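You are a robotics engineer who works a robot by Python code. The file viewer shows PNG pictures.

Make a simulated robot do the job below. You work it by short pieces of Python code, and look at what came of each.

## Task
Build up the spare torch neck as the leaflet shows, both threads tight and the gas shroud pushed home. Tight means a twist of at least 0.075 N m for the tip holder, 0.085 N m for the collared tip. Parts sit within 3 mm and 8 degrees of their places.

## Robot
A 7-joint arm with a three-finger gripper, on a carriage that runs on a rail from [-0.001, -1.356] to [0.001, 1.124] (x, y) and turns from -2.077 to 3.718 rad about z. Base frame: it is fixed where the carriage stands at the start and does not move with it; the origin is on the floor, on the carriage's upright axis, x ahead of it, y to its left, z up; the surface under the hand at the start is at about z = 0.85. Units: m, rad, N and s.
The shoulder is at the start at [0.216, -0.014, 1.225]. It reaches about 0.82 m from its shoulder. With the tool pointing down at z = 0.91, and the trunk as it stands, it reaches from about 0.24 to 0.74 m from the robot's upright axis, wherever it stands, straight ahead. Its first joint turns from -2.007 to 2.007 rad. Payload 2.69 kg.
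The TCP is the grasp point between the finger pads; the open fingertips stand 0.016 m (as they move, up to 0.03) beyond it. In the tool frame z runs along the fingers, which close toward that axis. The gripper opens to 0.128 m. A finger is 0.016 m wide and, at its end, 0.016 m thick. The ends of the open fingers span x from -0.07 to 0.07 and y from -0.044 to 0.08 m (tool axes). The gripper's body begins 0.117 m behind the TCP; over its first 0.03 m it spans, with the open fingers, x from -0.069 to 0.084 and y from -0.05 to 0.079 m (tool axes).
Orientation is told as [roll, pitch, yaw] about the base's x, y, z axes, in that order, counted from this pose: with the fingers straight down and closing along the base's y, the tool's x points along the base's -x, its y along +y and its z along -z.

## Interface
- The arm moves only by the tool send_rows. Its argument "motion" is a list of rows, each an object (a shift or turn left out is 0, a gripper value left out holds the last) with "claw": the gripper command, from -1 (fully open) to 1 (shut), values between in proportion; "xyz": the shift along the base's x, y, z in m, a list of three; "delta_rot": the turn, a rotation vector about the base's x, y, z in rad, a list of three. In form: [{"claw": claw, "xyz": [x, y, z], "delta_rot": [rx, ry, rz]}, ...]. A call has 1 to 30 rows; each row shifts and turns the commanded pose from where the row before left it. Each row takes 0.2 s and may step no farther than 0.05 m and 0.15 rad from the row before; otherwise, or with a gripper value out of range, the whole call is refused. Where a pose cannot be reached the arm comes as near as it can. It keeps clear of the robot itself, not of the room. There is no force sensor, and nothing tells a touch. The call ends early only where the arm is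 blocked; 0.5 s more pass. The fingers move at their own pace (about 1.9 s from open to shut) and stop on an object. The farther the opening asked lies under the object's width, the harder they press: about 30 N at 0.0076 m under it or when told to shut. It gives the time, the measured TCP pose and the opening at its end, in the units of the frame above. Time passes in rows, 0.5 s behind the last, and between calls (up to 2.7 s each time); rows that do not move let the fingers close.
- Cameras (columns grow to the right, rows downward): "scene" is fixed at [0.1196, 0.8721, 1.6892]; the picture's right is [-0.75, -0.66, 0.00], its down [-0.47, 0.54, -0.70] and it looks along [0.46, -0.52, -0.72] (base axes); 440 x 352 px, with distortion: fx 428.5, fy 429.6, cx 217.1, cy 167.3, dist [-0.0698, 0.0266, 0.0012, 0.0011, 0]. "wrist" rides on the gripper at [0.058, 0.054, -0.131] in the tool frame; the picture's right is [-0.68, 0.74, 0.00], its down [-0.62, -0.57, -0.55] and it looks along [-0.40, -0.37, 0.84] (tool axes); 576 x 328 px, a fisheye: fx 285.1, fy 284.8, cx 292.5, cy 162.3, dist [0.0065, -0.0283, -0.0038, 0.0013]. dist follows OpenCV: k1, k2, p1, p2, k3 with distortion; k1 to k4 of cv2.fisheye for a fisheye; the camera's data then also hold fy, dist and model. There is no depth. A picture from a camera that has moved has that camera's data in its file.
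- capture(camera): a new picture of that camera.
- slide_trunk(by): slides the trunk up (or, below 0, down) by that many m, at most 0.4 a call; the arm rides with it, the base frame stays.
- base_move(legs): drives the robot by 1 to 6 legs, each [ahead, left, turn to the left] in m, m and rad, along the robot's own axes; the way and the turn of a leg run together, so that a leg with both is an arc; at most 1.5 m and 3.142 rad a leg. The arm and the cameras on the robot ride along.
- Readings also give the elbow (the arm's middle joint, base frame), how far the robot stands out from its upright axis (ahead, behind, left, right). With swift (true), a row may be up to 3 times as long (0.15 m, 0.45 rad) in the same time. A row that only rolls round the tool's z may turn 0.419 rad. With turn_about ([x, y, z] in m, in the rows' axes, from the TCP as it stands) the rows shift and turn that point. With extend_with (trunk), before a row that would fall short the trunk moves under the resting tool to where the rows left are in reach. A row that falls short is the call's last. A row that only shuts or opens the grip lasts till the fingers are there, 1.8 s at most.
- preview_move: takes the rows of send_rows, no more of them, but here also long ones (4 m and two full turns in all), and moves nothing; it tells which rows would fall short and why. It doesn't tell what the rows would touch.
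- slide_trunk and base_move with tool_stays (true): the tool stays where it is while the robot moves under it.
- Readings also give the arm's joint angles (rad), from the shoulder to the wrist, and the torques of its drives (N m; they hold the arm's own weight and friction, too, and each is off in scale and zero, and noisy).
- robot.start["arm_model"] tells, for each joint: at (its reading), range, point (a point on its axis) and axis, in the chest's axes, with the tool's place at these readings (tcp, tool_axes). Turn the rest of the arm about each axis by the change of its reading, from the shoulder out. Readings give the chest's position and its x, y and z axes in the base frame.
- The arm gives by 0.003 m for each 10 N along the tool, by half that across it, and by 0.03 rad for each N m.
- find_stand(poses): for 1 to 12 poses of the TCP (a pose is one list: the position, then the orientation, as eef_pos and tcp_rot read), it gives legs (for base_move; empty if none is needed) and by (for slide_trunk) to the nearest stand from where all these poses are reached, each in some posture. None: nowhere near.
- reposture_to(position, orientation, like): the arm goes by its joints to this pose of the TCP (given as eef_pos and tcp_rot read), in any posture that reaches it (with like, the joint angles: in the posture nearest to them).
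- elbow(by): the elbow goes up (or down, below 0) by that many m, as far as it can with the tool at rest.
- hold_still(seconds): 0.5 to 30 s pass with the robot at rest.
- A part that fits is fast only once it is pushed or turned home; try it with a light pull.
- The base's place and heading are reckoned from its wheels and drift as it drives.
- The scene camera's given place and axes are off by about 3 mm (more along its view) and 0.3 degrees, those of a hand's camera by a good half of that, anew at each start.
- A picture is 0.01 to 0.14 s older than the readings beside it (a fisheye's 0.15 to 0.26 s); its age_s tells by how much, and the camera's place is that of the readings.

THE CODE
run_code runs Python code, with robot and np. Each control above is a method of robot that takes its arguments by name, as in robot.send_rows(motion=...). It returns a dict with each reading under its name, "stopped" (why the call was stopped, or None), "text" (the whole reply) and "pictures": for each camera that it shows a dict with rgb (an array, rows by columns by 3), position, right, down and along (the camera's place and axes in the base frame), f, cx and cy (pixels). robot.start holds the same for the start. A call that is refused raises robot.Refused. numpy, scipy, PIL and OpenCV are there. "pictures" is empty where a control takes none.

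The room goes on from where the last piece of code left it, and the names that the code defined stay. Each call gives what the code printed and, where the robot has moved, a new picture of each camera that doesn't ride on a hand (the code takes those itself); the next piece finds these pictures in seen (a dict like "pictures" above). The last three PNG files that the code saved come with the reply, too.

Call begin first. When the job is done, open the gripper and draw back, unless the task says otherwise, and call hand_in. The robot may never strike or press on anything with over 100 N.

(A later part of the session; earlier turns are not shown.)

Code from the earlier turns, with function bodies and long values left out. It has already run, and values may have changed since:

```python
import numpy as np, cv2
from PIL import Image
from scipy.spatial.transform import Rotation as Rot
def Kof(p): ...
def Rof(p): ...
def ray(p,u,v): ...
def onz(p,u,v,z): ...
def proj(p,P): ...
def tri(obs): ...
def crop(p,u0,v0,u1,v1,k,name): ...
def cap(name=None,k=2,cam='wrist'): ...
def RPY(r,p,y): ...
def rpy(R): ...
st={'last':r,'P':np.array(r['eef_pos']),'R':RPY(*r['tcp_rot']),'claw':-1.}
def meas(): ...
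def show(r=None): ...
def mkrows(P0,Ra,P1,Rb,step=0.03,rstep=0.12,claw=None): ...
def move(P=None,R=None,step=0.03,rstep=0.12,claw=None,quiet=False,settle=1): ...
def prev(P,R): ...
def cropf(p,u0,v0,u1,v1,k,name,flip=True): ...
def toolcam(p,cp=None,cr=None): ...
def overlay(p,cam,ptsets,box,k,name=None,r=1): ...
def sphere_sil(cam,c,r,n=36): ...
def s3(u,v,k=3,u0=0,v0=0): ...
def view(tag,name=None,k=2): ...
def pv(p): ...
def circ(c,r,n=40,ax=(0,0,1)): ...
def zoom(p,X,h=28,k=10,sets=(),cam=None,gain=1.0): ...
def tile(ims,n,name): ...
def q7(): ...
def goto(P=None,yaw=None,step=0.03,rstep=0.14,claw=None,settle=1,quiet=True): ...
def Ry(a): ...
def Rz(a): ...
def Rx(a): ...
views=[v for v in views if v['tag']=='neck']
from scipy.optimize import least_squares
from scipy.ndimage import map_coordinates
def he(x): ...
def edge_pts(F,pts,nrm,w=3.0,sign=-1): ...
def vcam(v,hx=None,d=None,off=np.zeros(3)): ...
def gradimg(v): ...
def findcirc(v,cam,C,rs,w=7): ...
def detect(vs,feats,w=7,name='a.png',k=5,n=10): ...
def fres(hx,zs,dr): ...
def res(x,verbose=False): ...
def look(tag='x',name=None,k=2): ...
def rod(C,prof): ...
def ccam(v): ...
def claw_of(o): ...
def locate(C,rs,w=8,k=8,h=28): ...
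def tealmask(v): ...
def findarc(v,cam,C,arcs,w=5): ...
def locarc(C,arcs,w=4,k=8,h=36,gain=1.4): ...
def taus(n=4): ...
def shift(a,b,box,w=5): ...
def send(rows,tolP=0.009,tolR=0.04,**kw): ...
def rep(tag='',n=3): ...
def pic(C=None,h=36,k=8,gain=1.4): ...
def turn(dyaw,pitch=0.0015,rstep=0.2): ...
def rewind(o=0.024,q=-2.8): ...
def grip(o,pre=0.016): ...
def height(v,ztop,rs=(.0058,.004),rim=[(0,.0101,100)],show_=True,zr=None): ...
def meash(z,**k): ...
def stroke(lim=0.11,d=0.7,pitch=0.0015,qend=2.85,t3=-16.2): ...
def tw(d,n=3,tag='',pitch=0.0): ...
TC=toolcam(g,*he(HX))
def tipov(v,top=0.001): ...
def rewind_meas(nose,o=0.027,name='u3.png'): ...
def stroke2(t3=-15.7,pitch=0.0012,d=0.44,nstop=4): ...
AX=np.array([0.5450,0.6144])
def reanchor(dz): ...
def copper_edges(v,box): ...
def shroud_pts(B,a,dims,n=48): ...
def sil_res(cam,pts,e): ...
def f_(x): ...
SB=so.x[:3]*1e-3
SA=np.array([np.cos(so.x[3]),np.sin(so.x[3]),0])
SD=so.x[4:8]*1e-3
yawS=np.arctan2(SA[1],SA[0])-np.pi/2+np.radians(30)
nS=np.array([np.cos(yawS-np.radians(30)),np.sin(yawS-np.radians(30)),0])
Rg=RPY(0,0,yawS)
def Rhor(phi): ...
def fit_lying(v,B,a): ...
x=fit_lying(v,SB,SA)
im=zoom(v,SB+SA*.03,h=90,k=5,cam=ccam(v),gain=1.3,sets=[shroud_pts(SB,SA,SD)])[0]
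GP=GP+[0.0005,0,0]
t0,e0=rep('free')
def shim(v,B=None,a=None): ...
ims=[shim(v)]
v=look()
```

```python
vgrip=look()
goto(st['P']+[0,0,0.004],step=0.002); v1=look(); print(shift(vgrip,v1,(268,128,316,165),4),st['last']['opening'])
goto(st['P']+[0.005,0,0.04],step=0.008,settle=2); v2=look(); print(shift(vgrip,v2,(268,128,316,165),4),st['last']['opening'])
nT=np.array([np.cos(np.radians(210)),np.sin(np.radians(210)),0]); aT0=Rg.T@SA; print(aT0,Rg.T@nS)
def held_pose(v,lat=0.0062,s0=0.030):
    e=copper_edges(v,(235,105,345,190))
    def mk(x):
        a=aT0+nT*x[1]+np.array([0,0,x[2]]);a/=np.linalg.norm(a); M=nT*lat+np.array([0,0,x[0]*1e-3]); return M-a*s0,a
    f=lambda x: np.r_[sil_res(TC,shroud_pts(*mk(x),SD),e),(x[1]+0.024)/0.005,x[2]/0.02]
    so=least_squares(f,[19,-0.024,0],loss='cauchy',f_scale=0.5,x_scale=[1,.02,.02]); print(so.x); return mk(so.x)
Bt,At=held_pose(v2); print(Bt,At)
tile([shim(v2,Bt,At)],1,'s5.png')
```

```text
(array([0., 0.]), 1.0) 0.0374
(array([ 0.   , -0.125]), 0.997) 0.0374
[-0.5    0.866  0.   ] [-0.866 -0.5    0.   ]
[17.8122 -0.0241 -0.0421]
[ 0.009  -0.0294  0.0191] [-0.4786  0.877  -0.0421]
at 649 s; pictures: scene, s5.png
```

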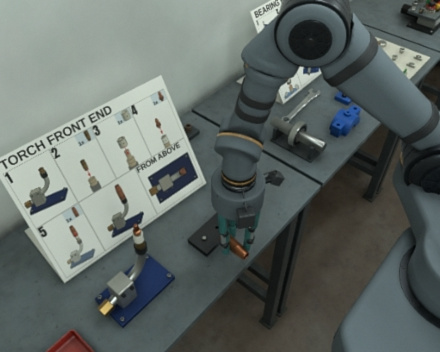

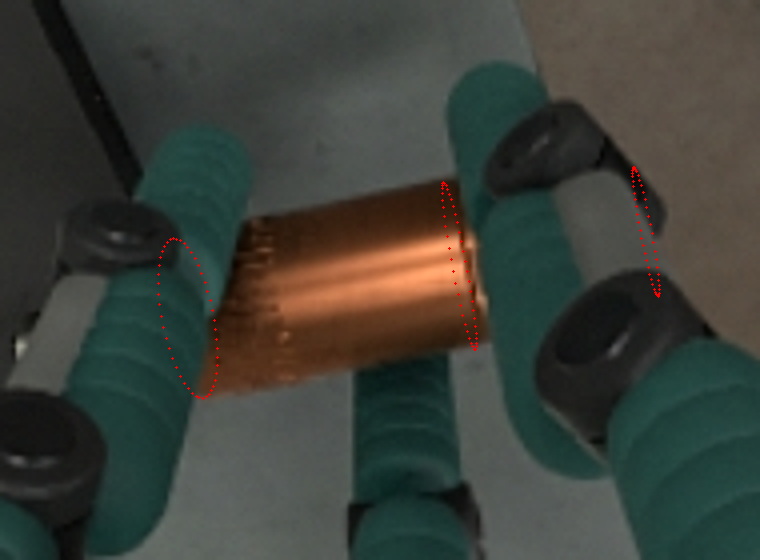

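```python
def edge_fit(v,srange=(0.017,0.041),lat=0.0062,rot=-0.024,verbose=True):
    a=v['rgb'].astype(np.float32); F=cv2.GaussianBlur(a[...,0]-0.5*(a[...,1]+a[...,2]),(0,0),0.5)
    def sil(M,a_,ss):
        C=M+np.outer(ss-0.030,a_); d=C-TC['position']; d-=np.outer(d@a_,a_); D=np.linalg.norm(d,axis=1)[:,None]; d/=D; w=np.cross(a_,d); R_=0.0126
        return [C-d*R_*R_/D+sg*w*R_*np.sqrt(1-R_*R_/D/D) for sg in(1,-1)],C
    ss=np.linspace(*srange,25); a0=aT0+nT*rot; a0/=np.linalg.norm(a0); M=nT*lat+[0,0,0.019]
    S_,C=sil(M,a0,ss); rays=[]
    for s_ in S_:
        uv=proj(TC,s_); n=uv-proj(TC,C); n/=np.linalg.norm(n,axis=1)[:,None]
        t=np.linspace(-4,4,81); E=[]
        for p_,n_ in zip(uv,n):
            xy=p_+np.outer(t,n_); f=map_coordinates(F,[xy[:,1],xy[:,0]],order=3); gq=-np.gradient(f,t); i=np.argmax(gq); E.append(p_+t[i]*n_)
        rays.append(np.array([ray(TC,*q)[1] for q in E]))
    def f(x):
        a_=aT0+nT*rot+[0,0,x[1]];a_/=np.linalg.norm(a_);M=nT*lat+[0,0,x[0]*1e-3]; out=[]
        for d in rays:
            w=np.cross(d,a_);w/=np.linalg.norm(w,axis=1)[:,None]; out.append(np.abs(w@(M-TC['position']))*1e3-x[2])
        return np.concatenate(out)
    so=least_squares(f,[19,0,12.5],loss='cauchy',f_scale=0.2,x_scale=[1,.02,1]); print(so.x,np.median(np.abs(so.fun))); return so.x
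edge_fit(views[-6],rot=0.0,lat=0.0068)
for v in views[-5:]: edge_fit(v)
print(Rot.from_matrix(st['R']@Rg.T).as_rotvec())
```

```text
[19.4429  0.0201 12.6348] 0.08465822282761781
[18.3883 -0.0074 12.6138] 0.10883515425286294
[18.4778 -0.0119 12.6111] 0.12533628280684805
[18.372  -0.0153 12.6204] 0.10138976644051478
[18.4427 -0.0119 12.6487] 0.0926729057527913
[18.4599 -0.0091 12.6157] 0.09016634970542903
[0. 0. 0.]
at 649 s; pictures: none, as the robot has not moved
```

```python
At=aT0-0.024*nT+np.array([0,0,-0.008]);At/=np.linalg.norm(At); Bt=nT*0.0062+np.array([0,0,0.0186])-At*0.0302
def Rfin(phi):
    R1,R2,dy=Rhor(phi); u=R2@At; w=np.cross(u,[0,0,1]); return Rot.from_rotvec(w/np.linalg.norm(w)*np.arcsin(np.linalg.norm(w))).as_matrix()@R2
def Pm(M,R): return np.array(M)-R@Bt
goto([0.46,0.47,1.13],step=0.025)
phi=np.radians(65); R1,R2,dy=Rhor(phi)
goto([0.48,0.50,1.14],yaw=st['yaw']+dy,rstep=0.12,quiet=False)
Rf=Rfin(phi); P1=Pm([0.535,0.595,1.11],Rf)
rows=mkrows(st['P'],st['R'],P1,Rf,0.03,0.08); print(len(rows),robot.preview_move(motion=rows)['text'])
txt=robot.preview_move(motion=rows)['text']
if 'every row' in txt:
    move(P1,Rf,rstep=0.08,settle=2); print(st['last']['elbow'])
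    v=look('x','s6.png'); print(shift(v2,v,(268,128,316,165),4)); edge_fit(v)
```

```text
t 654.7 pos [0.4798, 0.4993, 1.1413] rot [0.0, -0.002, 0.085] open 0.0374 stopped None 
  q [0.503, -1.002, 0.244, 1.887, -0.326, 1.187, 0.091] tau [-0.6, 0.31, -10.44, -5.45, 0.03, -0.13, -0.02]
20 every row is in reach
t 659.1 pos [0.5213, 0.5795, 1.1425] rot [1.554, -0.501, -0.428] open 0.0374 stopped None 
  q [1.567, -1.744, 1.018, 1.909, 1.642, 1.724, -2.423] tau [-1.04, 0.17, -16.18, -3.16, 0.44, 1.82, 0.02]
[0.3183, 0.3092, 1.3656]
(array([-4.   , -0.625]), 0.395)
[18.547  -0.0092 12.5935] 0.06371580879438721
at 659 s; pictures: scene, s6.png
```

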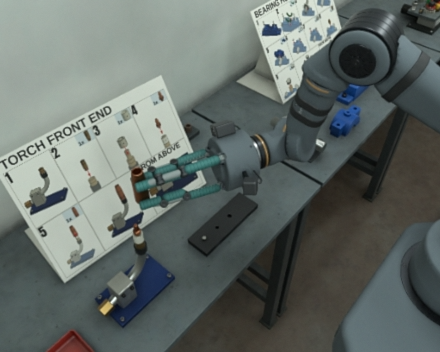

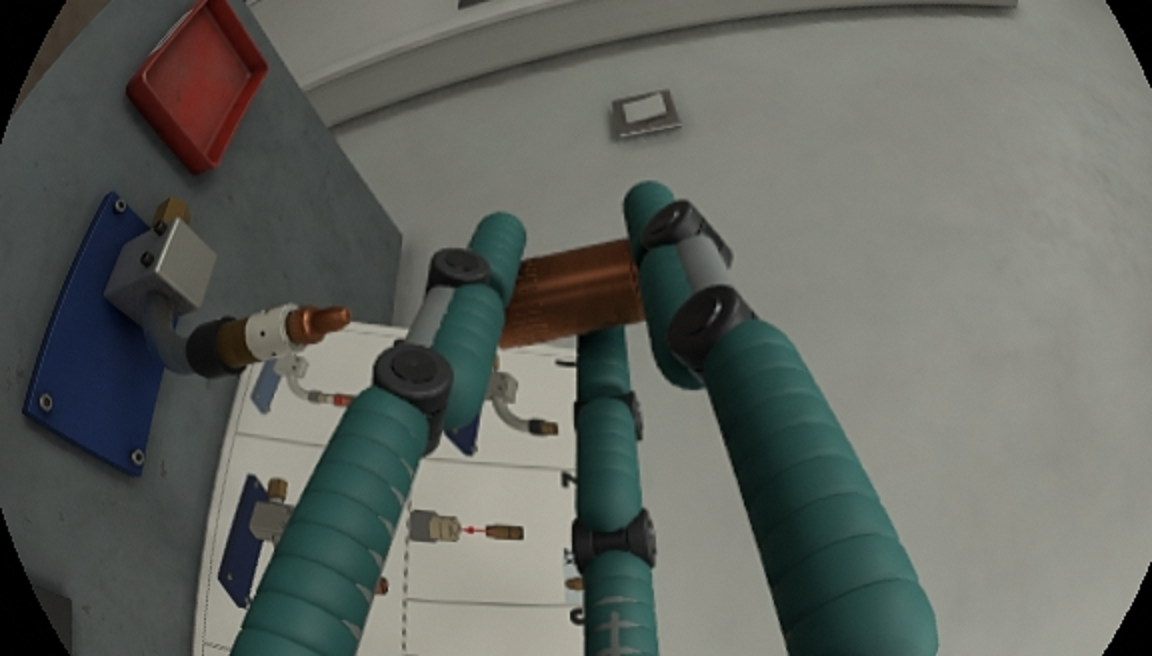

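```python
def hmove(M,phi,step=0.015,rstep=0.08,settle=1,check=True):
    R=Rfin(np.radians(phi)); P=Pm(M,R)
    if check:
        txt=robot.preview_move(motion=mkrows(st['P'],st['R'],P,R,max(step,0.01),rstep))['text']; assert 'every row' in txt,txt
    move(P,R,step=step,rstep=rstep,settle=settle,quiet=True); st['M']=np.array(M,float)
HVs=[]
for ph in [50,85,67]:
    hmove([0.545,0.6144,1.088],ph,settle=2); v=look(); HVs.append(v); print(ph,v['eef']-v['cmdP'],Rot.from_matrix(RPY(*v['rot'])@v['cmdR'].T).as_rotvec(),v['q'])
prof=[(0.9775,.0125),(0.9975,.0099),(1.0172,.0099),(1.027,.0074),(1.043,.003)]
def neckm(xy,dz=0): return [np.vstack([circ([xy[0],xy[1],z+dz],r,24) for z,r in prof])]
zs=[zoom(v,[0.545,0.6144,1.005],h=58,k=7,cam=ccam(v),gain=1.5,sets=neckm(AX)) for v in HVs]
print([tuple(map(int,z[1])) for z in zs])
tile([z[0] for z in zs]+[zoom(HVs[2],[0.545,0.6144,1.005],h=58,k=7,cam=ccam(HVs[2]),gain=1.8)[0]],2,'s7.png')
```

```text
50 [ 0.0002 -0.0028  0.0027] [ 0.0007 -0.0024  0.0018] [ 1.592 -1.99   1.07   2.021  2.084  1.841 -2.632]
85 [-0.0004 -0.0036  0.0006] [-0.005   0.     -0.0049] [ 1.318 -1.428  1.194  1.497  1.199  1.773 -2.178]
67 [-0.0004 -0.0015  0.0009] [-0.0043 -0.0019 -0.0038] [ 1.511 -1.724  1.098  1.812  1.651  1.714 -2.409]
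[(85, 120), (85, 120), (85, 120)]
at 664 s; pictures: scene, s7.png
```

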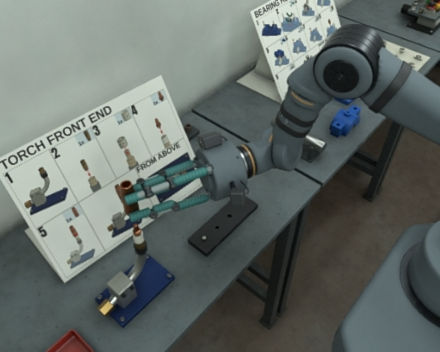

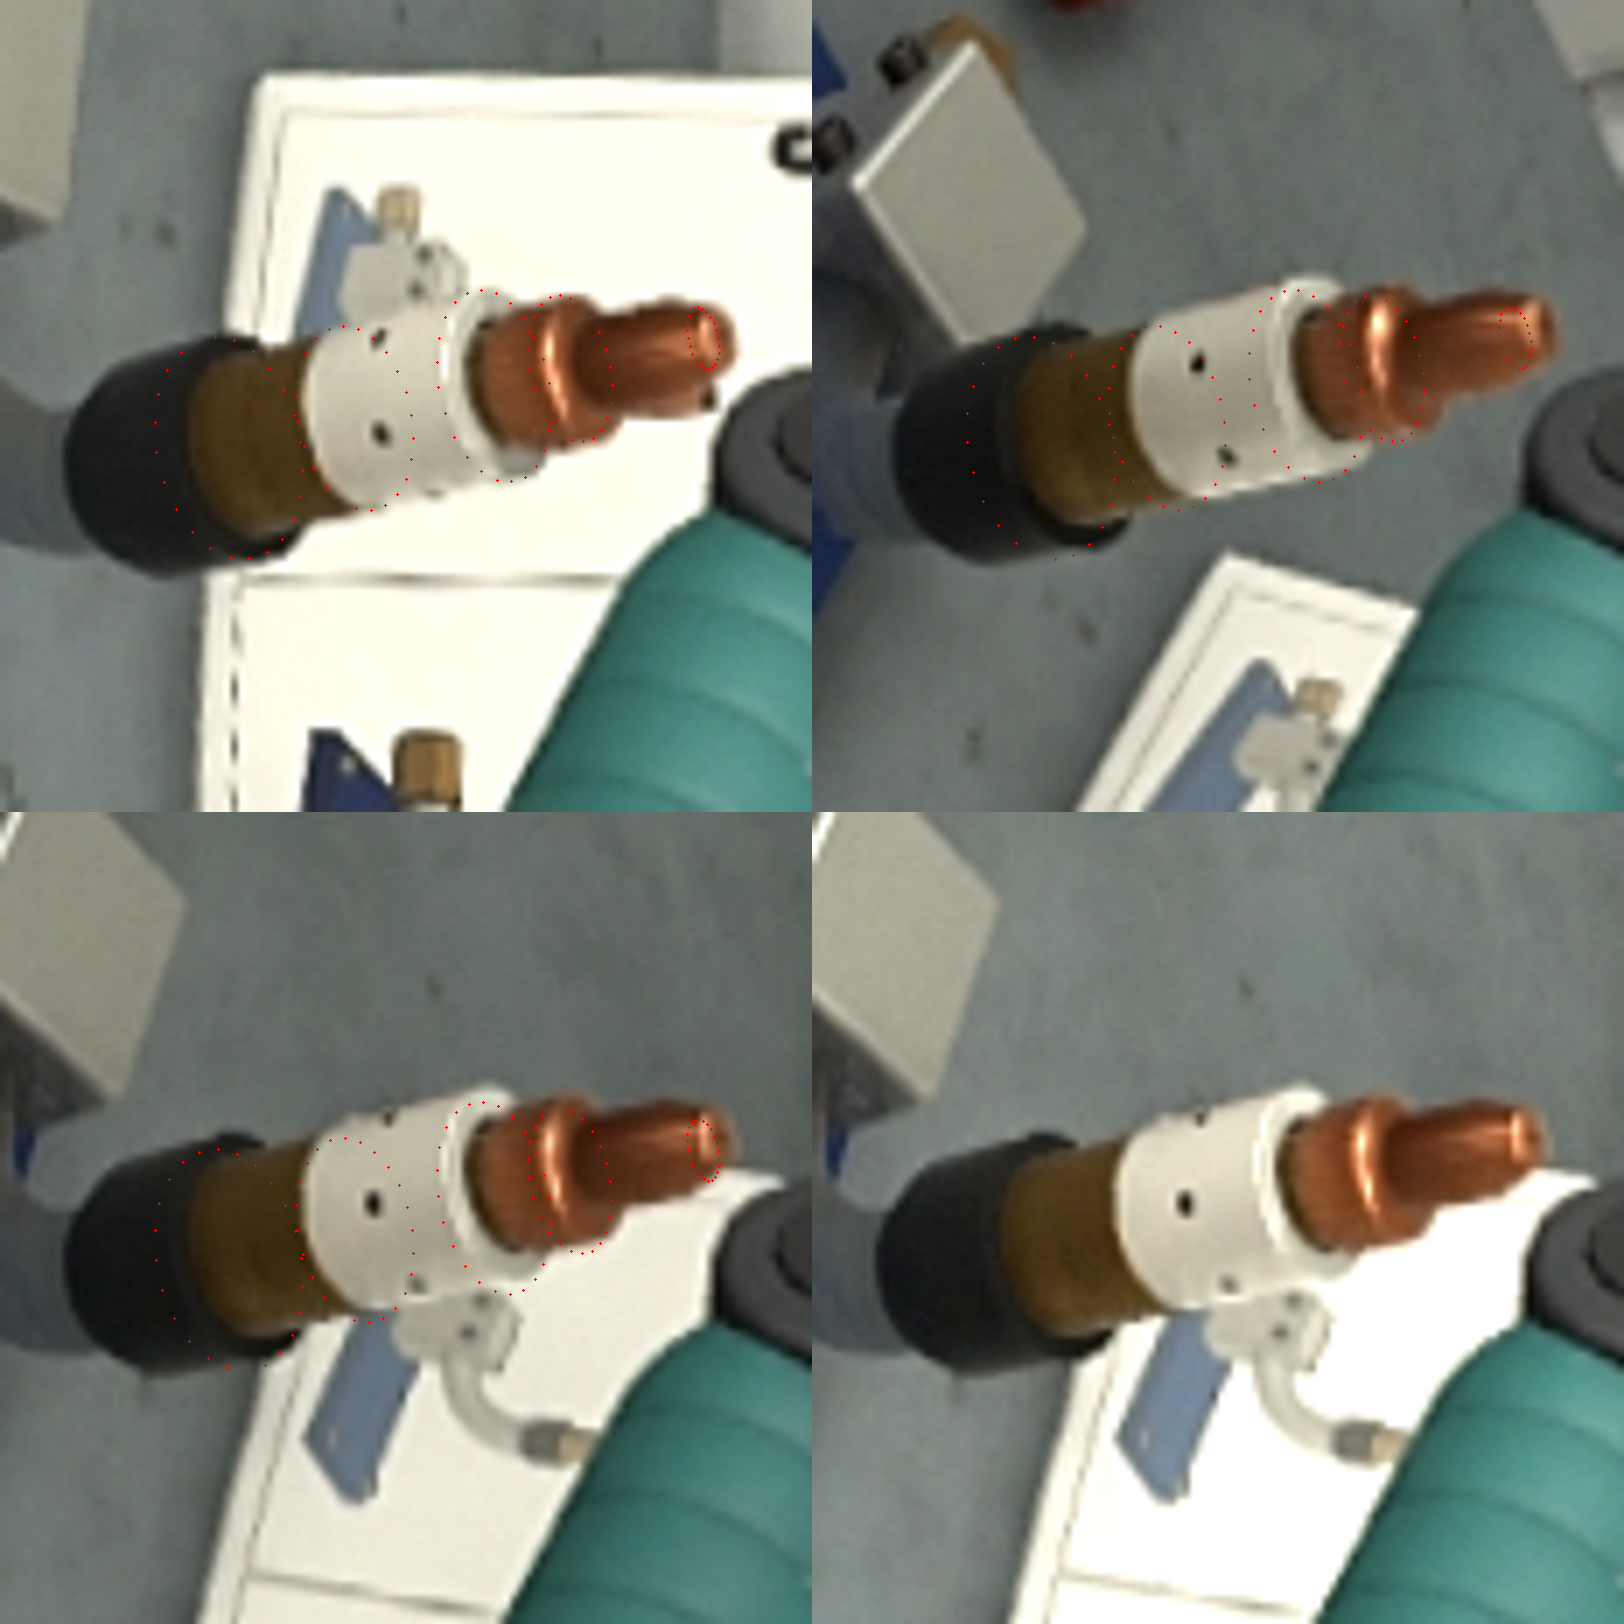

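```python
hmove([0.5446,0.6159,1.053],67,step=0.008,settle=2)
vh=look(); print(vh['eef']-vh['cmdP'])
def scene_avg(n=6):
    ps=[cap(cam='scene') for i in range(n)]; q=dict(ps[0]); q['rgb']=np.mean([p['rgb'].astype(float) for p in ps],0).astype(np.uint8); return q
sa=scene_avg()
im1=zoom(vh,[0.545,0.6144,1.01],h=58,k=8,cam=ccam(vh),gain=1.5,sets=neckm([0.5446,0.6159],0.002))[0]
im2=overlay(dict(sa,rgb=np.clip(sa['rgb']*1.4,0,255).astype(np.uint8)),sa,[],(105,185,163,243+0),16)
im2=overlay(dict(sa,rgb=np.clip(sa['rgb']*1.4,0,255).astype(np.uint8)),sa,[],(105,195,163,253),16)
tile([im1,im2],2,'s8.png')
```

```text
[-0.001  -0.0022  0.0018]
at 666 s; pictures: scene, s8.png
```

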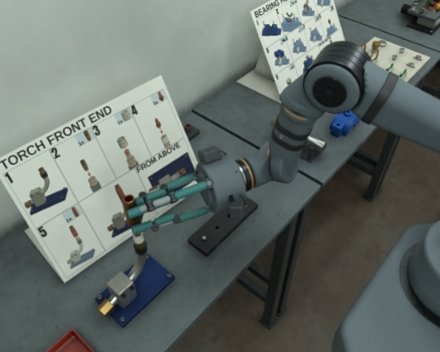

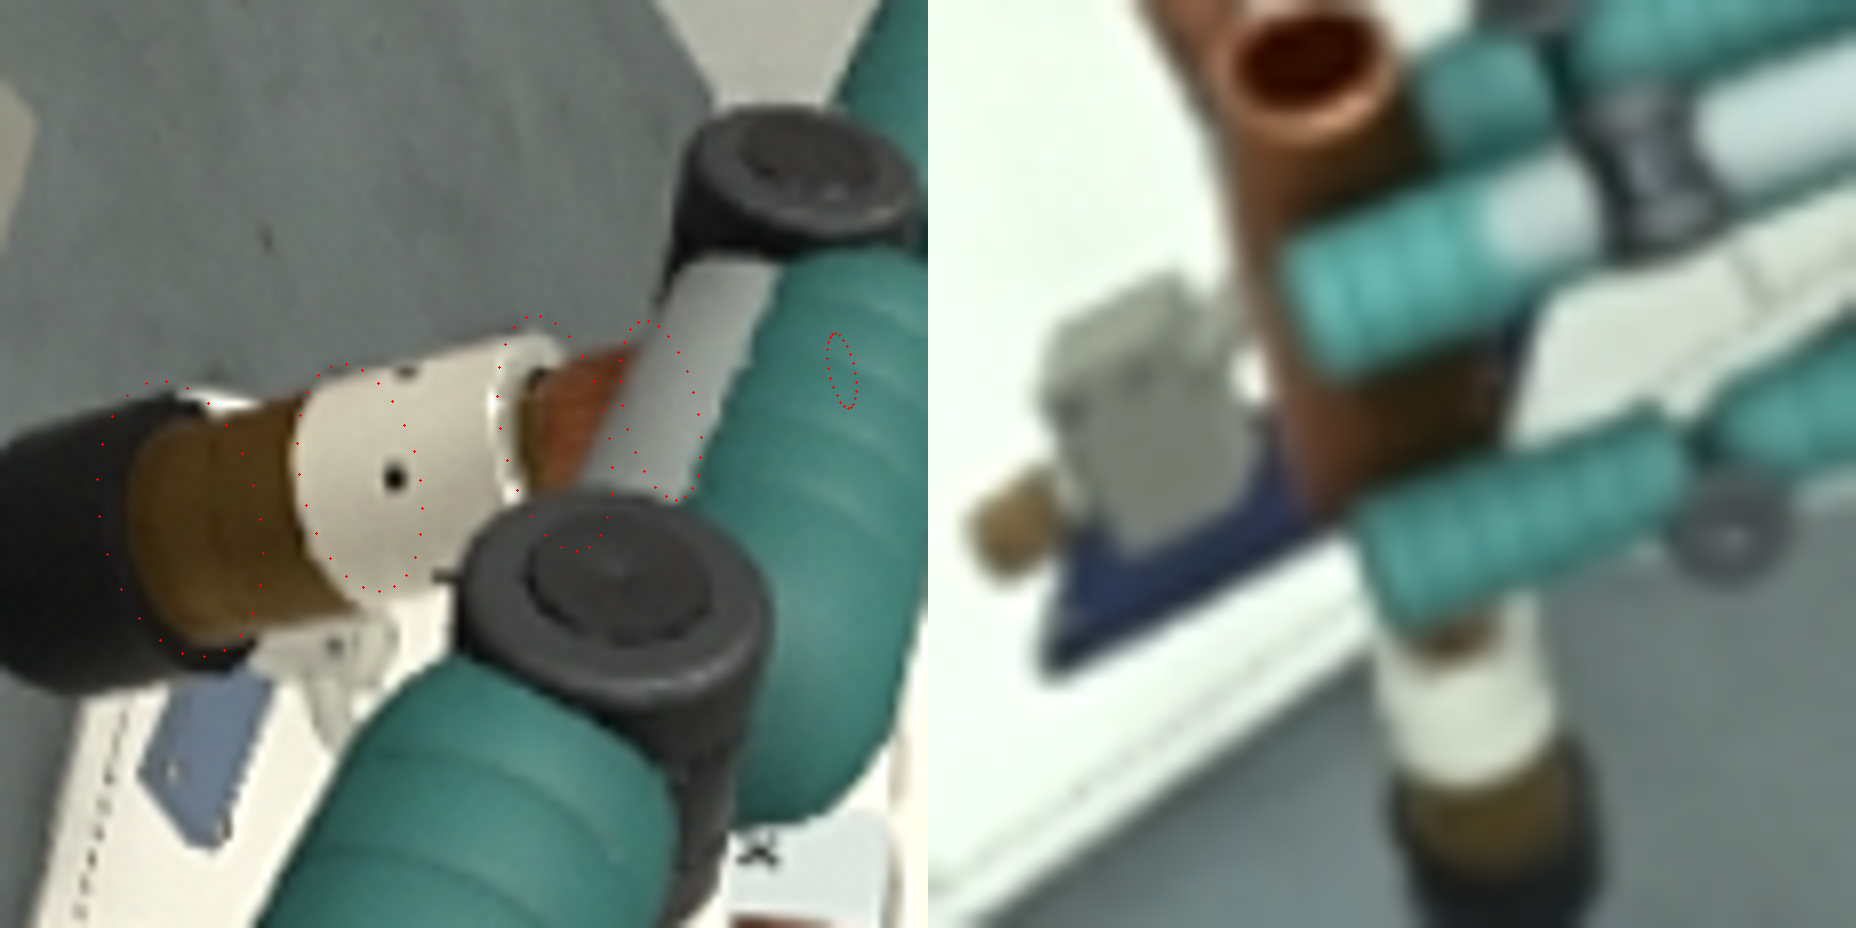

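```python
def side_fit(v,xy0,dz0=0.002,show_=True):
    """fit neck: offset across the view and height, from brass/diffuser outline"""
    cam=ccam(v); gx,gy=gradimg(v); m=tealmask(v)
    d=np.array([*xy0,1.0])-cam['position']; a0=np.arctan2(d[1],d[0]); fw=np.array([np.cos(a0),np.sin(a0),0]); lf=np.array([-fw[1],fw[0],0])
    def pts(x):
        C=np.array([*xy0,0])+lf*x[0]*1e-3+fw*x[2]*1e-3+[0,0,x[1]*1e-3]; D=np.linalg.norm((C-cam['position'])[:2]); P=[];Q=[]
        for r,zz in [(.0099,np.linspace(1.000,1.015,10)),(.0099,np.linspace(0.986,0.996,8))]:
            for sg in(1,-1):
                for z in zz:
                    q=C+[0,0,z]-fw*r*r/D+sg*lf*r*np.sqrt(1-r*r/D/D); P.append(q);Q.append(q+[0,0,1e-4])
        for r,z in [(.0099,0.9975)]:
            for t in np.radians(np.linspace(-70,70,20)):
                P.append(C+[0,0,z]+r*(-fw*np.cos(t)+lf*np.sin(t)));Q.append(C+[0,0,z]+r*(-fw*np.cos(t+.01)+lf*np.sin(t+.01)))
        u=proj(cam,np.array(P));tg=proj(cam,np.array(Q))-u;n=np.c_[tg[:,1],-tg[:,0]];n/=np.linalg.norm(n,axis=1)[:,None];return u,n
    def sc(x):
        u,n=pts(x);tot=0
        for ch in range(3):
            a=map_coordinates(gx[...,ch],[u[:,1],u[:,0]],order=1)*n[:,0]+map_coordinates(gy[...,ch],[u[:,1],u[:,0]],order=1)*n[:,1];tot=tot+a*a
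        return (tot**.35).mean()
    best=max(([a,b,0] for a in np.arange(-3,3.01,.4) for b in np.arange(-3,3.01,.5)+dz0*1e3),key=sc)
    best=max(([best[0]+a,best[1]+b,0] for a in np.arange(-.4,.41,.1) for b in np.arange(-.5,.51,.1)),key=sc)
    im,(u0,v0)=zoom(v,[*xy0,1.005],h=50,k=8,cam=cam,gain=1.5)
    for u,vv in pts(best)[0]: cv2.circle(im,(int((u-u0+.5)*8),int((vv-v0+.5)*8)),1,(255,0,0),-1)
    print('left offset mm %.2f dz %.2f'%tuple(best[:2]),'lf',lf[:2]); return best,lf,im
b,lf,im=side_fit(vh,[0.5446,0.6159])
def scene_off(sa,ztop):
    Nn=onz(sa,138.2,240.4,0.9975)
    c,uv=findarc(sa,sa,Nn,[(0,.0099,80),(-0.017,.0099,60)],2); Nn=onz(sa,*c,0.9975)
    c2,uv2,_=findcirc(sa,sa,np.array([Nn[0],Nn[1],ztop]),[.0096,.0072],3); Tt=onz(sa,*c2,ztop)
    d=Nn-sa['position'];a0=np.arctan2(d[1],d[0]);l2=np.array([-np.sin(a0),np.cos(a0),0])
    im=np.array(Image.fromarray(np.clip(sa['rgb']*1.4,0,255).astype(np.uint8)).crop((100,180,180,260)).resize((800,800),Image.BICUBIC))
    for u,vv in np.vstack([uv,uv2]): cv2.circle(im,(int((u-100+.5)*10),int((vv-180+.5)*10)),1,(255,0,0),-1)
    print('neck',Nn,'top',Tt,'top-neck along',l2[:2],'%.2f mm'%((Tt-Nn)@l2*1e3)); return im,Nn,l2
im2,Nn,l2=scene_off(sa,1.053+0.071-0.002)
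tile([im,im2],2,'s9.png')
```

```text
left offset mm -1.60 dz 1.00 lf [-0.6163  0.7875]
neck [0.5517 0.6139 0.9975] top [0.552  0.6147 1.122 ] top-neck along [0.5129 0.8584] 0.82 mm
at 666 s; pictures: s9.png
```

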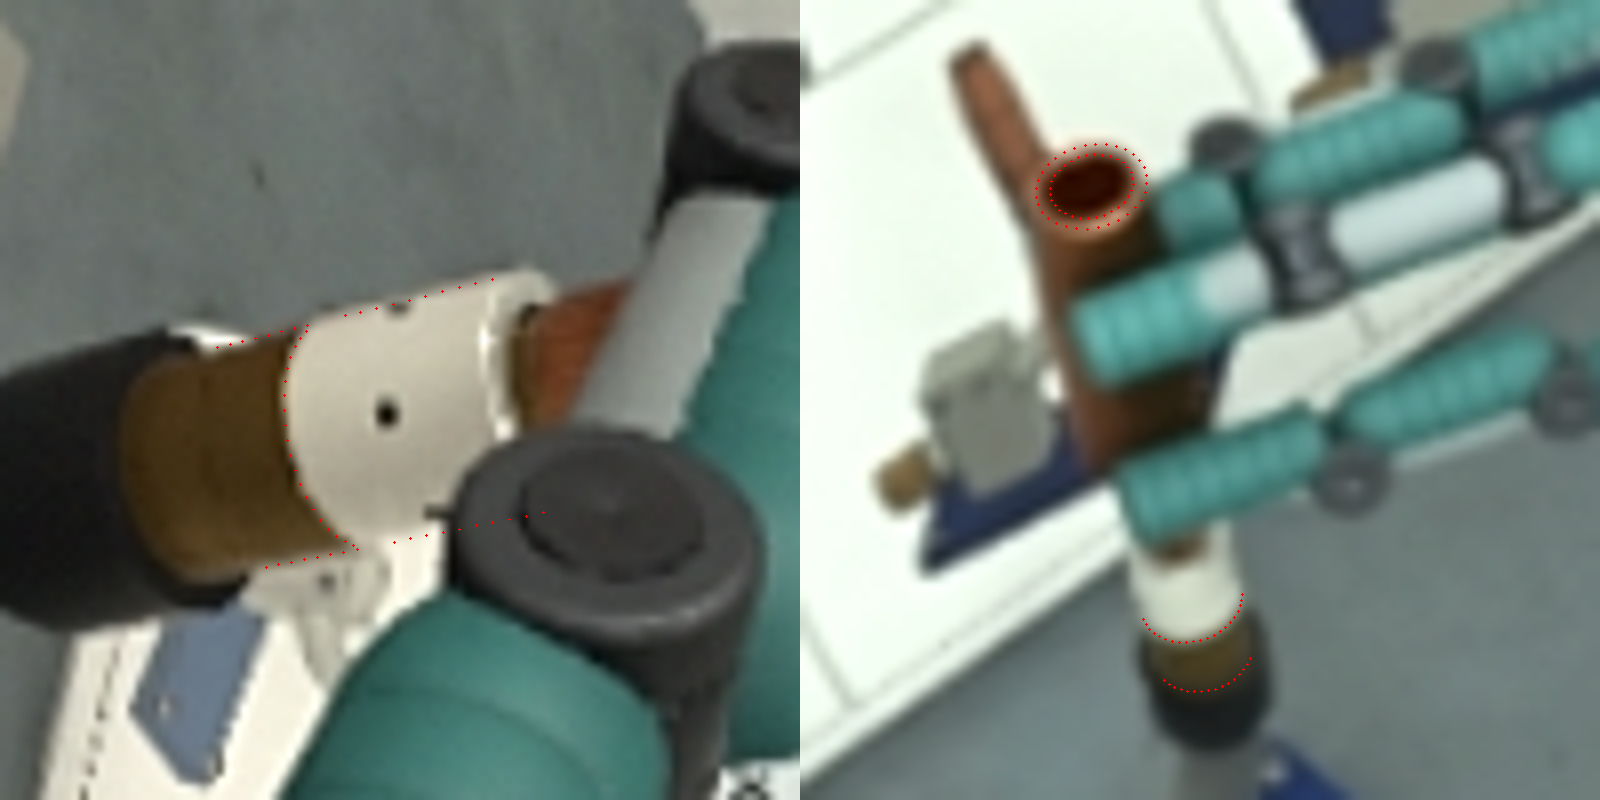

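```python
am=robot.start['arm_model']
def jac(q,chest,pt):
    T=np.eye(4);J=[]
    for i in range(7):
        p_=np.array(am['point'][i]);a_=np.array(am['axis'][i]);a_=a_/np.linalg.norm(a_)
        pw=T[:3,:3]@p_+T[:3,3]+chest;aw=T[:3,:3]@a_; J.append(np.cross(aw,pt-pw))
        Rr=Rot.from_rotvec(a_*(q[i]-am['at'][i])).as_matrix();M=np.eye(4);M[:3,:3]=Rr;M[:3,3]=p_-Rr@p_;T=T@M
    return np.array(J),T[:3,:3]@np.array(am['tcp'])+T[:3,3]+chest
r=st['last'];print(jac(r['joint angles'],np.array(r['chest position']),st['M'])[1],r['eef_pos'])
def force(t,t0,pt):
    r=st['last'];J,_=jac(r['joint angles'],np.array(r['chest position']),np.array(pt));W=1/np.array([.3,.3,.5,.25,.08,.08,.08])
    return np.linalg.lstsq(J*W[:,None],-(t-t0)*W,rcond=None)[0]
SX=np.array([0.5454,0.6145])
hmove([*SX,1.048],67,step=0.005); hmove([*SX,1.042],67,step=0.003,check=False); t0,e0=rep('free')
for z in [1.036,1.031,1.027,1.023]:
    hmove([*SX,z],67,step=0.002,settle=0,check=False); t,e=taus(3); F=force(t,t0,st['M']); print(z,F.round(1),t.round(2),((e-st['P'])*1e3).round(1))
    if np.linalg.norm(F)>3: print('contact');break
v=look(); sa=scene_avg(); im2,Nn,l2=scene_off(sa,st['M'][2]+0.069)
im=zoom(v,[*SX,1.0],h=50,k=8,cam=ccam(v),gain=1.5,sets=neckm(SX,0.001))[0]; tile([im,im2],2,'v1.png')
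```

```text
[0.5309 0.5983 1.0848] [0.5306, 0.599, 1.0853]
free yaw 0.09 z 1.0725 tau [ -0.44   0.01 -16.84  -3.1    0.27   1.86  -0.02] eef-cmd [-0.4 -1.3  1. ] eefz 1.0735 open 0.0374
1.036 [0. 0. 0.] [ -0.4   -0.05 -16.77  -3.1    0.26   1.84  -0.02] [-0.5 -1.1  1. ]
1.031 [0.1 0.1 0. ] [ -0.43   0.03 -16.78  -3.11   0.24   1.84  -0.02] [-0.8 -1.7  1.1]
1.027 [0.1 0.  0. ] [ -0.46  -0.04 -16.81  -3.03   0.24   1.84  -0.02] [-0.7 -1.8  0.5]
1.023 [ 0.3  0.2 -0.1] [ -0.4    0.01 -16.83  -3.04   0.22   1.85  -0.02] [-0.5 -3.5  1.5]
neck [0.5492 0.6125 0.9975] top [0.5534 0.6134 1.092 ] top-neck along [0.5172 0.8559] 2.97 mm
at 675 s; pictures: scene, v1.png
```

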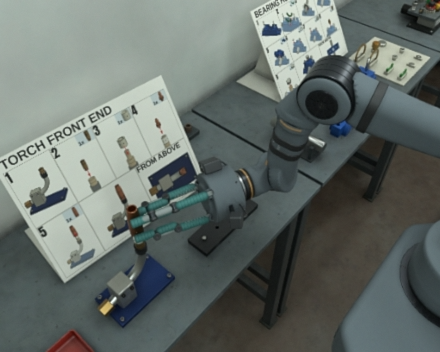

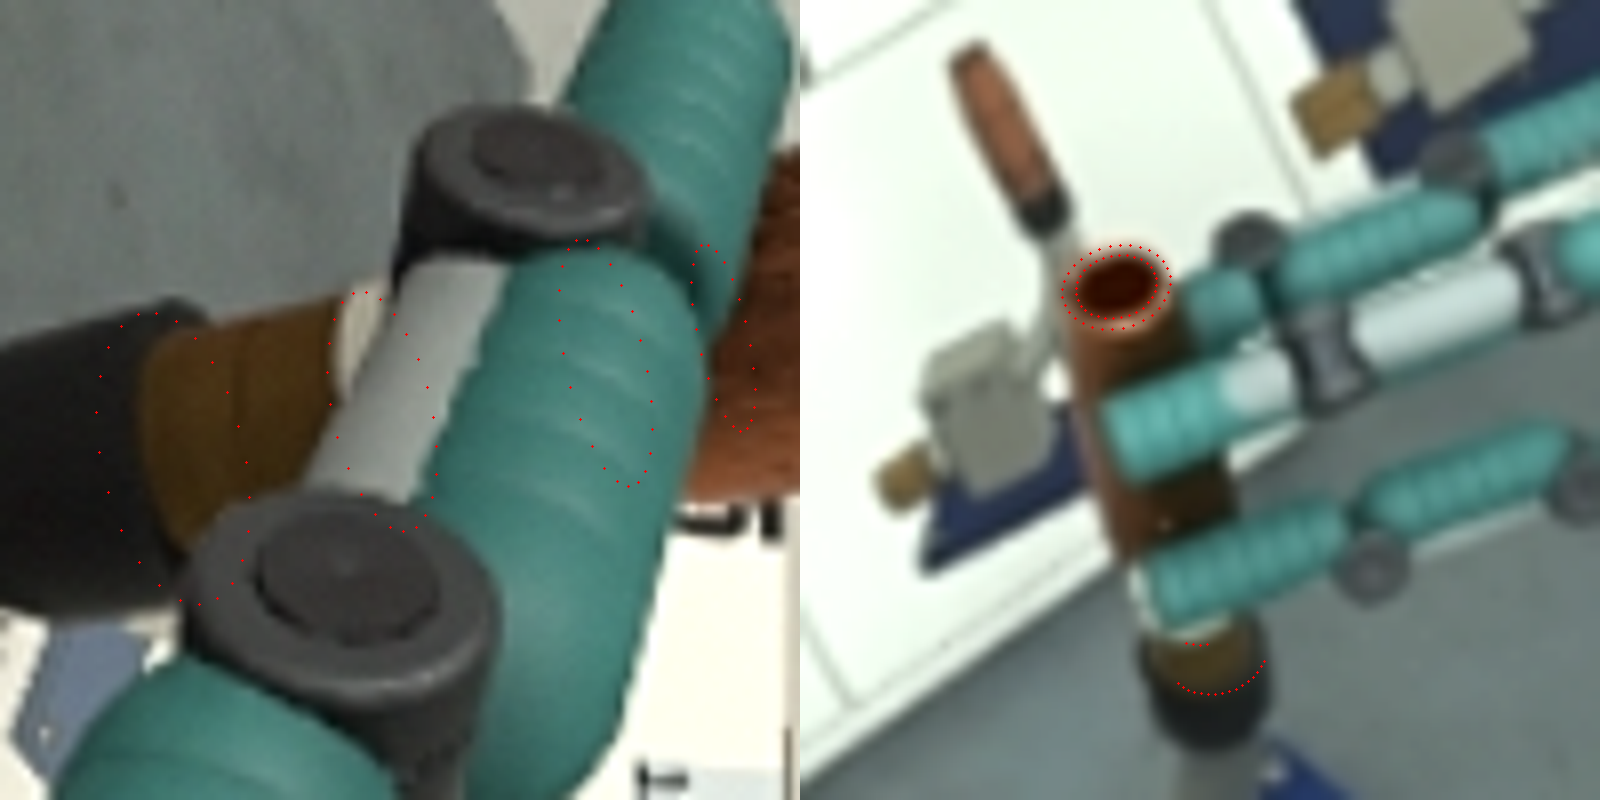

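```python
SX=np.array([0.5453,0.6144])
for z in [1.0205,1.019,1.0175,1.016,1.014,1.011,1.007,1.003,1.000,0.998,0.996,0.994]:
    hmove([*SX,z],67,step=0.002,settle=0,check=False); t,e=taus(2); F=force(t,t0,st['M']); print(z,F.round(1),t.round(2),((e-st['P'])*1e3).round(1),st['last']['opening'])
    if np.linalg.norm(F)>3: print('contact');break
v=look(); edge_fit(v); sa=scene_avg(); im2,Nn,l2=scene_off(sa,st['M'][2]+0.069)
im=zoom(v,[*SX,1.0],h=80,k=5,cam=ccam(v),gain=1.5,sets=neckm(SX,0.001))[0]; tile([im,im2],2,'v2.png')
```

```text
1.0205 [ 0.3  0.2 -0. ] [ -0.4   -0.05 -16.84  -2.94   0.22   1.85  -0.02] [ 1.6 -1.9  1.3] 0.0374
1.019 [ 0.1 -0.1  0.1] [ -0.6    0.06 -16.76  -3.09   0.22   1.83  -0.02] [-1.1 -1.5  2.3] 0.0374
1.0175 [0.3 0.2 0. ] [ -0.36  -0.06 -16.83  -2.9    0.23   1.84  -0.02] [ 0.7 -2.   1.5] 0.0374
1.016 [0.3 0.3 0. ] [ -0.39   0.02 -16.84  -2.9    0.22   1.83  -0.  ] [ 0.1 -1.3  1.8] 0.0374
1.014 [0.3 0.2 0. ] [ -0.42   0.06 -16.92  -3.06   0.2    1.81  -0.  ] [-0.5 -1.9  0.7] 0.0374
1.011 [ 0.4  0.3 -0.1] [ -0.35  -0.05 -16.92  -2.92   0.22   1.84  -0.02] [ 0.4 -1.9  0.6] 0.0374
1.007 [ 0.5  0.5 -0. ] [ -0.3    0.01 -16.9   -2.9    0.2    1.82  -0.02] [ 1.2 -2.2  2. ] 0.0374
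1.003 [ 0.4  0.2 -0. ] [ -0.46  -0.03 -16.83  -2.9    0.18   1.82  -0.02] [-1.  -2.2  2.2] 0.0374
1.0 [ 0.5  0.3 -0. ] [ -0.41   0.   -16.84  -2.98   0.17   1.82  -0.02] [-0.5 -2.2  1.5] 0.0374
0.998 [0.5 0.4 0. ] [ -0.34  -0.04 -16.81  -2.89   0.2    1.82  -0.03] [-0.5 -1.1  1.8] 0.0374
0.996 [0.5 0.4 0. ] [ -0.43   0.04 -16.83  -2.86   0.17   1.8   -0.02] [-0.1 -2.7  0.8] 0.0374
0.994 [0.4 0.2 0. ] [ -0.44  -0.03 -16.88  -2.88   0.19   1.81  -0.02] [-1.4 -1.8  1.8] 0.0374
[18.5847 -0.0133 12.5726] 0.10293349297586918
neck [0.5502 0.6173 0.9975] top [0.5539 0.6135 1.063 ] top-neck along [0.5092 0.8606] -1.39 mm
at 690 s; pictures: scene, v2.png
```

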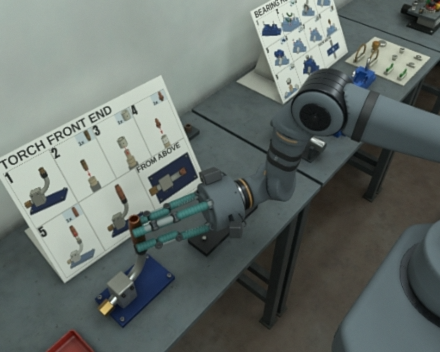

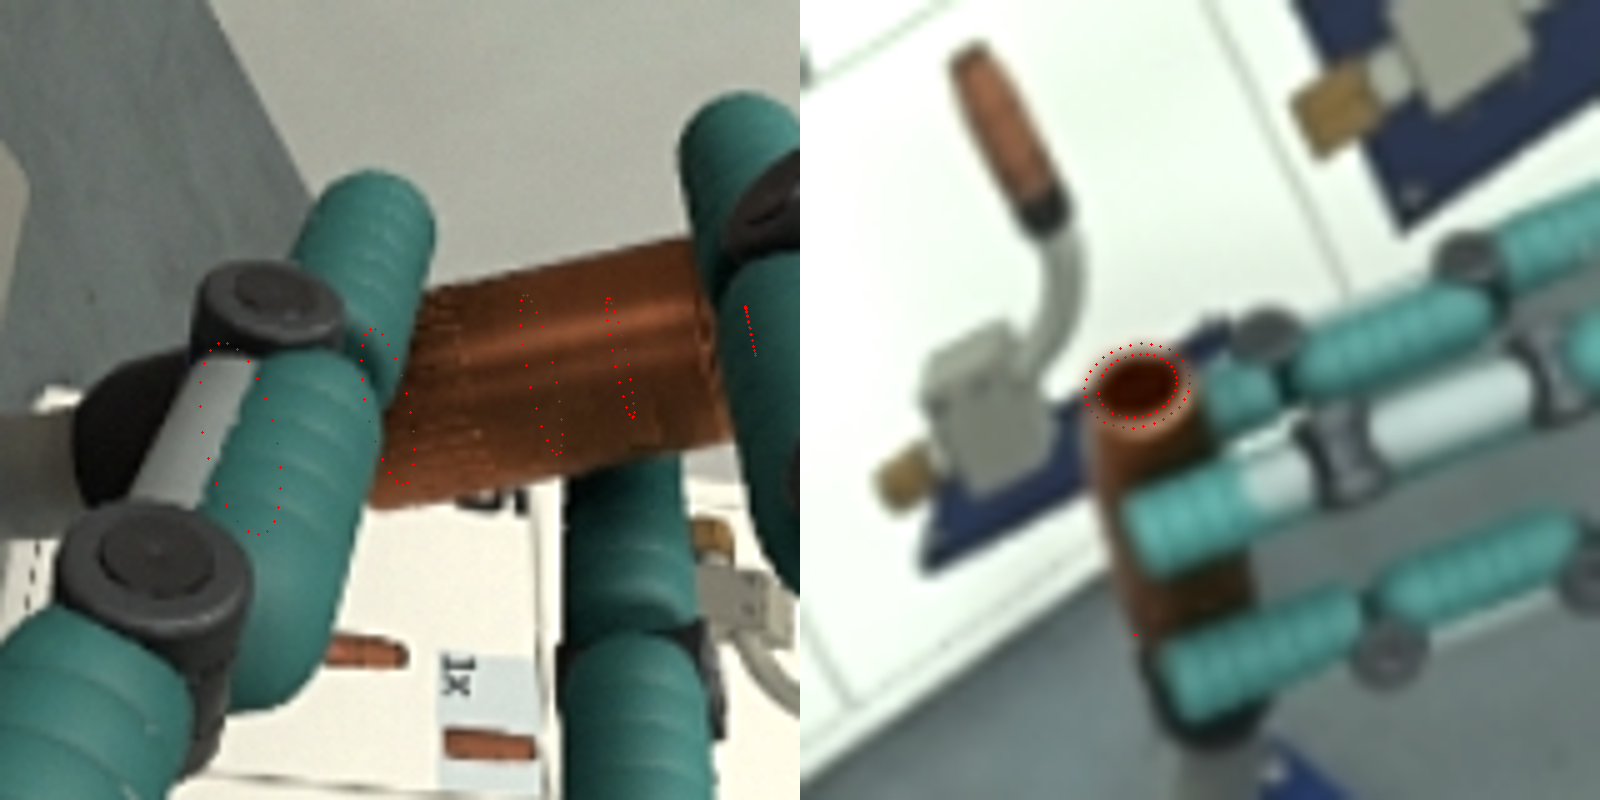

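```python
t0=t.copy()
for z in np.arange(0.9925,0.9745,-0.0015):
    hmove([*SX,z],67,step=0.002,settle=0,check=False); t,e=taus(2); F=force(t,t0,st['M']); print('%.4f'%z,F.round(1),t.round(2),((e-st['P'])*1e3).round(1),'eefz %.4f'%e[2],st['last']['opening'])
    if np.linalg.norm(F)>14 or np.linalg.norm(F[:2])>7: print('stop');break
v=look(); edge_fit(v); sa=scene_avg(); im2,Nn,l2=scene_off(sa,st['M'][2]+0.072)
im=zoom(v,[*SX,1.0],h=80,k=5,cam=ccam(v),gain=1.5,sets=neckm(SX,0.001))[0]; tile([im,im2],2,'v3.png')
```

```text
0.9925 [ 0.2  0.2 -0.1] [ -0.4    0.02 -16.84  -2.82   0.18   1.82  -0.02] [-0.8 -2.5  1.4] eefz 1.0244 0.0374
0.9910 [ 0.1 -0.   0.1] [ -0.46  -0.06 -16.89  -2.82   0.18   1.79  -0.03] [-0.9 -2.3  1.4] eefz 1.0229 0.0374
0.9895 [0.1 0.1 0. ] [ -0.4   -0.03 -16.77  -2.83   0.17   1.8   -0.02] [ 0.1 -2.3  0.5] eefz 1.0205 0.0374
0.9880 [ 0.1  0.1 -0. ] [ -0.39  -0.03 -16.88  -2.87   0.18   1.81  -0.02] [-0.7 -2.6  1. ] eefz 1.0194 0.0374
0.9865 [0.1 0.1 0. ] [ -0.42  -0.04 -16.77  -2.8    0.18   1.8   -0.03] [ 0.3 -3.8  2.3] eefz 1.0192 0.0374
0.9850 [ 0.2  0.2 -0. ] [ -0.43   0.   -16.81  -2.78   0.16   1.81  -0.01] [-0.7 -2.1  1.4] eefz 1.0169 0.0374
0.9835 [ 0.3  0.5 -0.1] [ -0.34   0.24 -16.9   -2.77   0.18   1.83  -0.01] [-0.8 -3.1  1.4] eefz 1.0154 0.0374
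0.9820 [ 0.2  0.1 -0. ] [ -0.43  -0.04 -16.86  -2.8    0.16   1.8   -0.02] [ 0.2 -3.6  1.8] eefz 1.0143 0.0374
0.9805 [ 0.2  0.2 -0.1] [ -0.38  -0.03 -16.84  -2.81   0.16   1.81  -0.02] [-0.7 -2.4  1.3] eefz 1.0123 0.0374
0.9790 [0.1 0.3 2.2] [ -0.32   0.12 -15.36  -2.34   0.15   1.33  -0.04] [-0.7 -2.4  2.3] eefz 1.0118 0.0374
0.9775 [-0.2  0.5  6.6] [ -0.2    0.39 -13.26  -1.41   0.1    0.32  -0.02] [-0.5 -2.2  4. ] eefz 1.0120 0.0374
0.9760 [-0.9  0.3 10.2] [ -0.1    0.44 -11.67  -0.76   0.18  -0.44  -0.04] [-0.5 -2.2  5.5] eefz 1.0120 0.0374
0.9745 [-1.2  0.3 12.2] [ -0.04   0.56 -10.64  -0.34   0.2   -0.88  -0.04] [-0.5 -2.2  7. ] eefz 1.0120 0.0374
[18.5739 -0.0087 12.6214] 0.11469561457252375
neck [0.5544 0.6099 0.9975] top [0.5523 0.6134 1.0465] top-neck along [0.5164 0.8564] 1.92 mm
at 703 s; pictures: scene, v3.png
```

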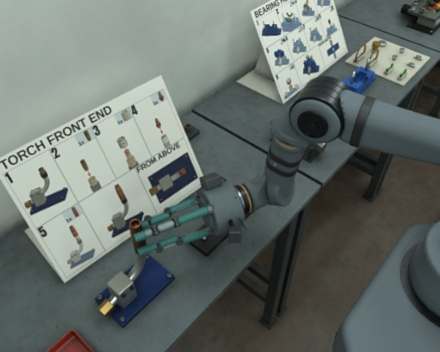

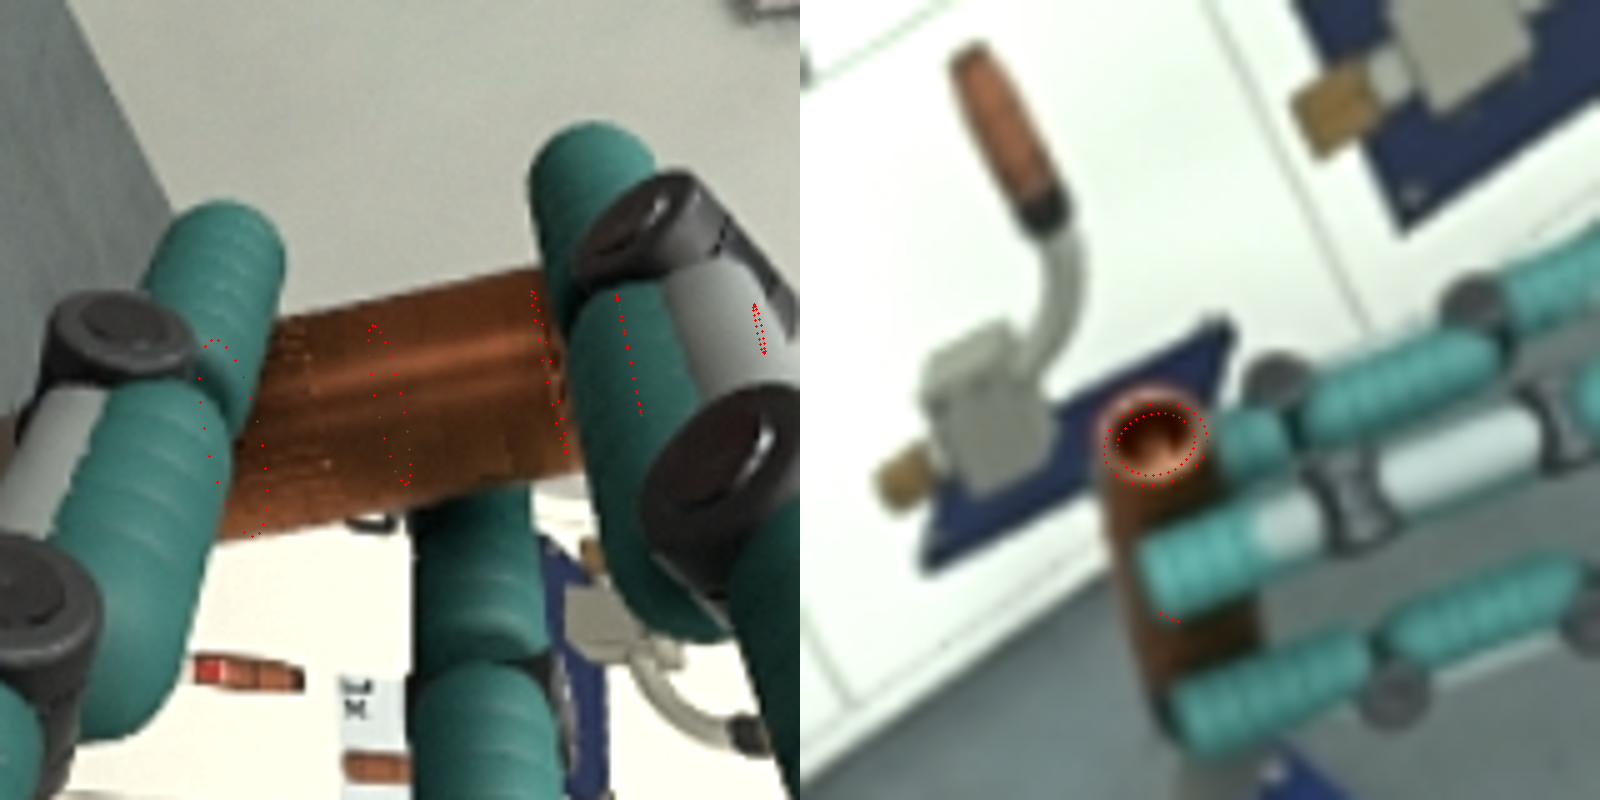

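```python
for z in [0.977,0.979,0.9805,0.9815,0.9825]:
    hmove([*SX,z],67,step=0.002,settle=0,check=False); t,e=taus(2); F=force(t,t0,st['M']); print('%.4f'%z,F.round(1),t.round(2),((e-st['P'])*1e3).round(1),'eefz %.4f'%e[2],st['last']['opening'])
    if F[2]<-3: print('holds');break
```

```text
0.9770 [-0.8  0.1  7.9] [ -0.26   0.36 -12.77  -1.28   0.18   0.08  -0.02] [-0.5 -2.2  4.5] eefz 1.0120 0.0374
0.9790 [-0.   0.   4.1] [ -0.51   0.2  -14.58  -2.08   0.06   0.88   0.02] [-0.5 -2.2  2.5] eefz 1.0120 0.0374
0.9805 [-0.  -0.1  1.4] [ -0.73   0.13 -16.2   -2.4    0.15   1.5    0.08] [-0.5 -2.2  1.1] eefz 1.0120 0.0374
0.9815 [ 0.1 -0.1 -2.5] [ -0.66   0.02 -18.27  -3.38   0.22   2.36   0.08] [-0.5 -2.2  0.2] eefz 1.0122 0.0374
0.9825 [-0.4 -0.3 -6.8] [ -0.67   0.08 -20.6   -4.5    0.46   3.42   0.07] [-0.5 -2.2 -0.7] eefz 1.0123 0.0374
holds
at 709 s; pictures: scene
```

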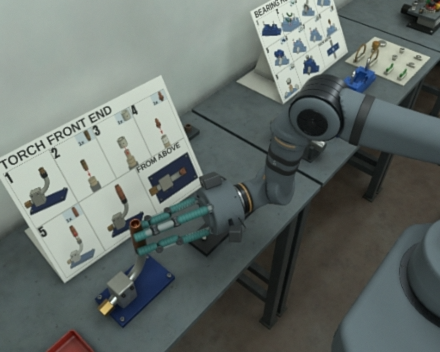

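```python
for z in [0.979,0.976,0.974]:
    hmove([*SX,z],67,step=0.002,settle=0,check=False); t,e=taus(2); F=force(t,t0,st['M']); print('%.4f'%z,F.round(1),'eefz %.4f'%e[2],st['last']['opening'])
hmove([*SX,0.9795],67,step=0.002,settle=0,check=False); t,e=taus(2); print(force(t,t0,st['M']).round(1),e)
send([{'claw':claw_of(0.048)},{}]); send([{'claw':claw_of(0.075)},{},{}]); t,e=taus(2); print(force(t,t0,st['M']).round(1),e,st['last']['opening'])
va=look()
f=np.array([np.cos(np.radians(67)),np.sin(np.radians(67)),0])
Pb=st['P']-f*0.06
print(robot.preview_move(motion=mkrows(st['P'],st['R'],Pb,st['R'],0.01))['text'])
im=zoom(va,[*SX,1.005],h=100,k=5,cam=ccam(va),gain=1.7)[0]; tile([im],1,'v4.png')
```

```text
0.9790 [-1.   0.1  2. ] eefz 1.0122 0.0374
0.9760 [-0.   1.6  8.8] eefz 1.0121 0.0374
0.9740 [-2.   0.3 13.3] eefz 1.0120 0.0374
[-0.1  0.4  3.4] [0.5318 0.5975 1.012 ]
[0.2 0.2 1. ] [0.5317 0.5981 1.0095] 0.0749
every row is in reach
at 716 s; pictures: scene, v4.png
```

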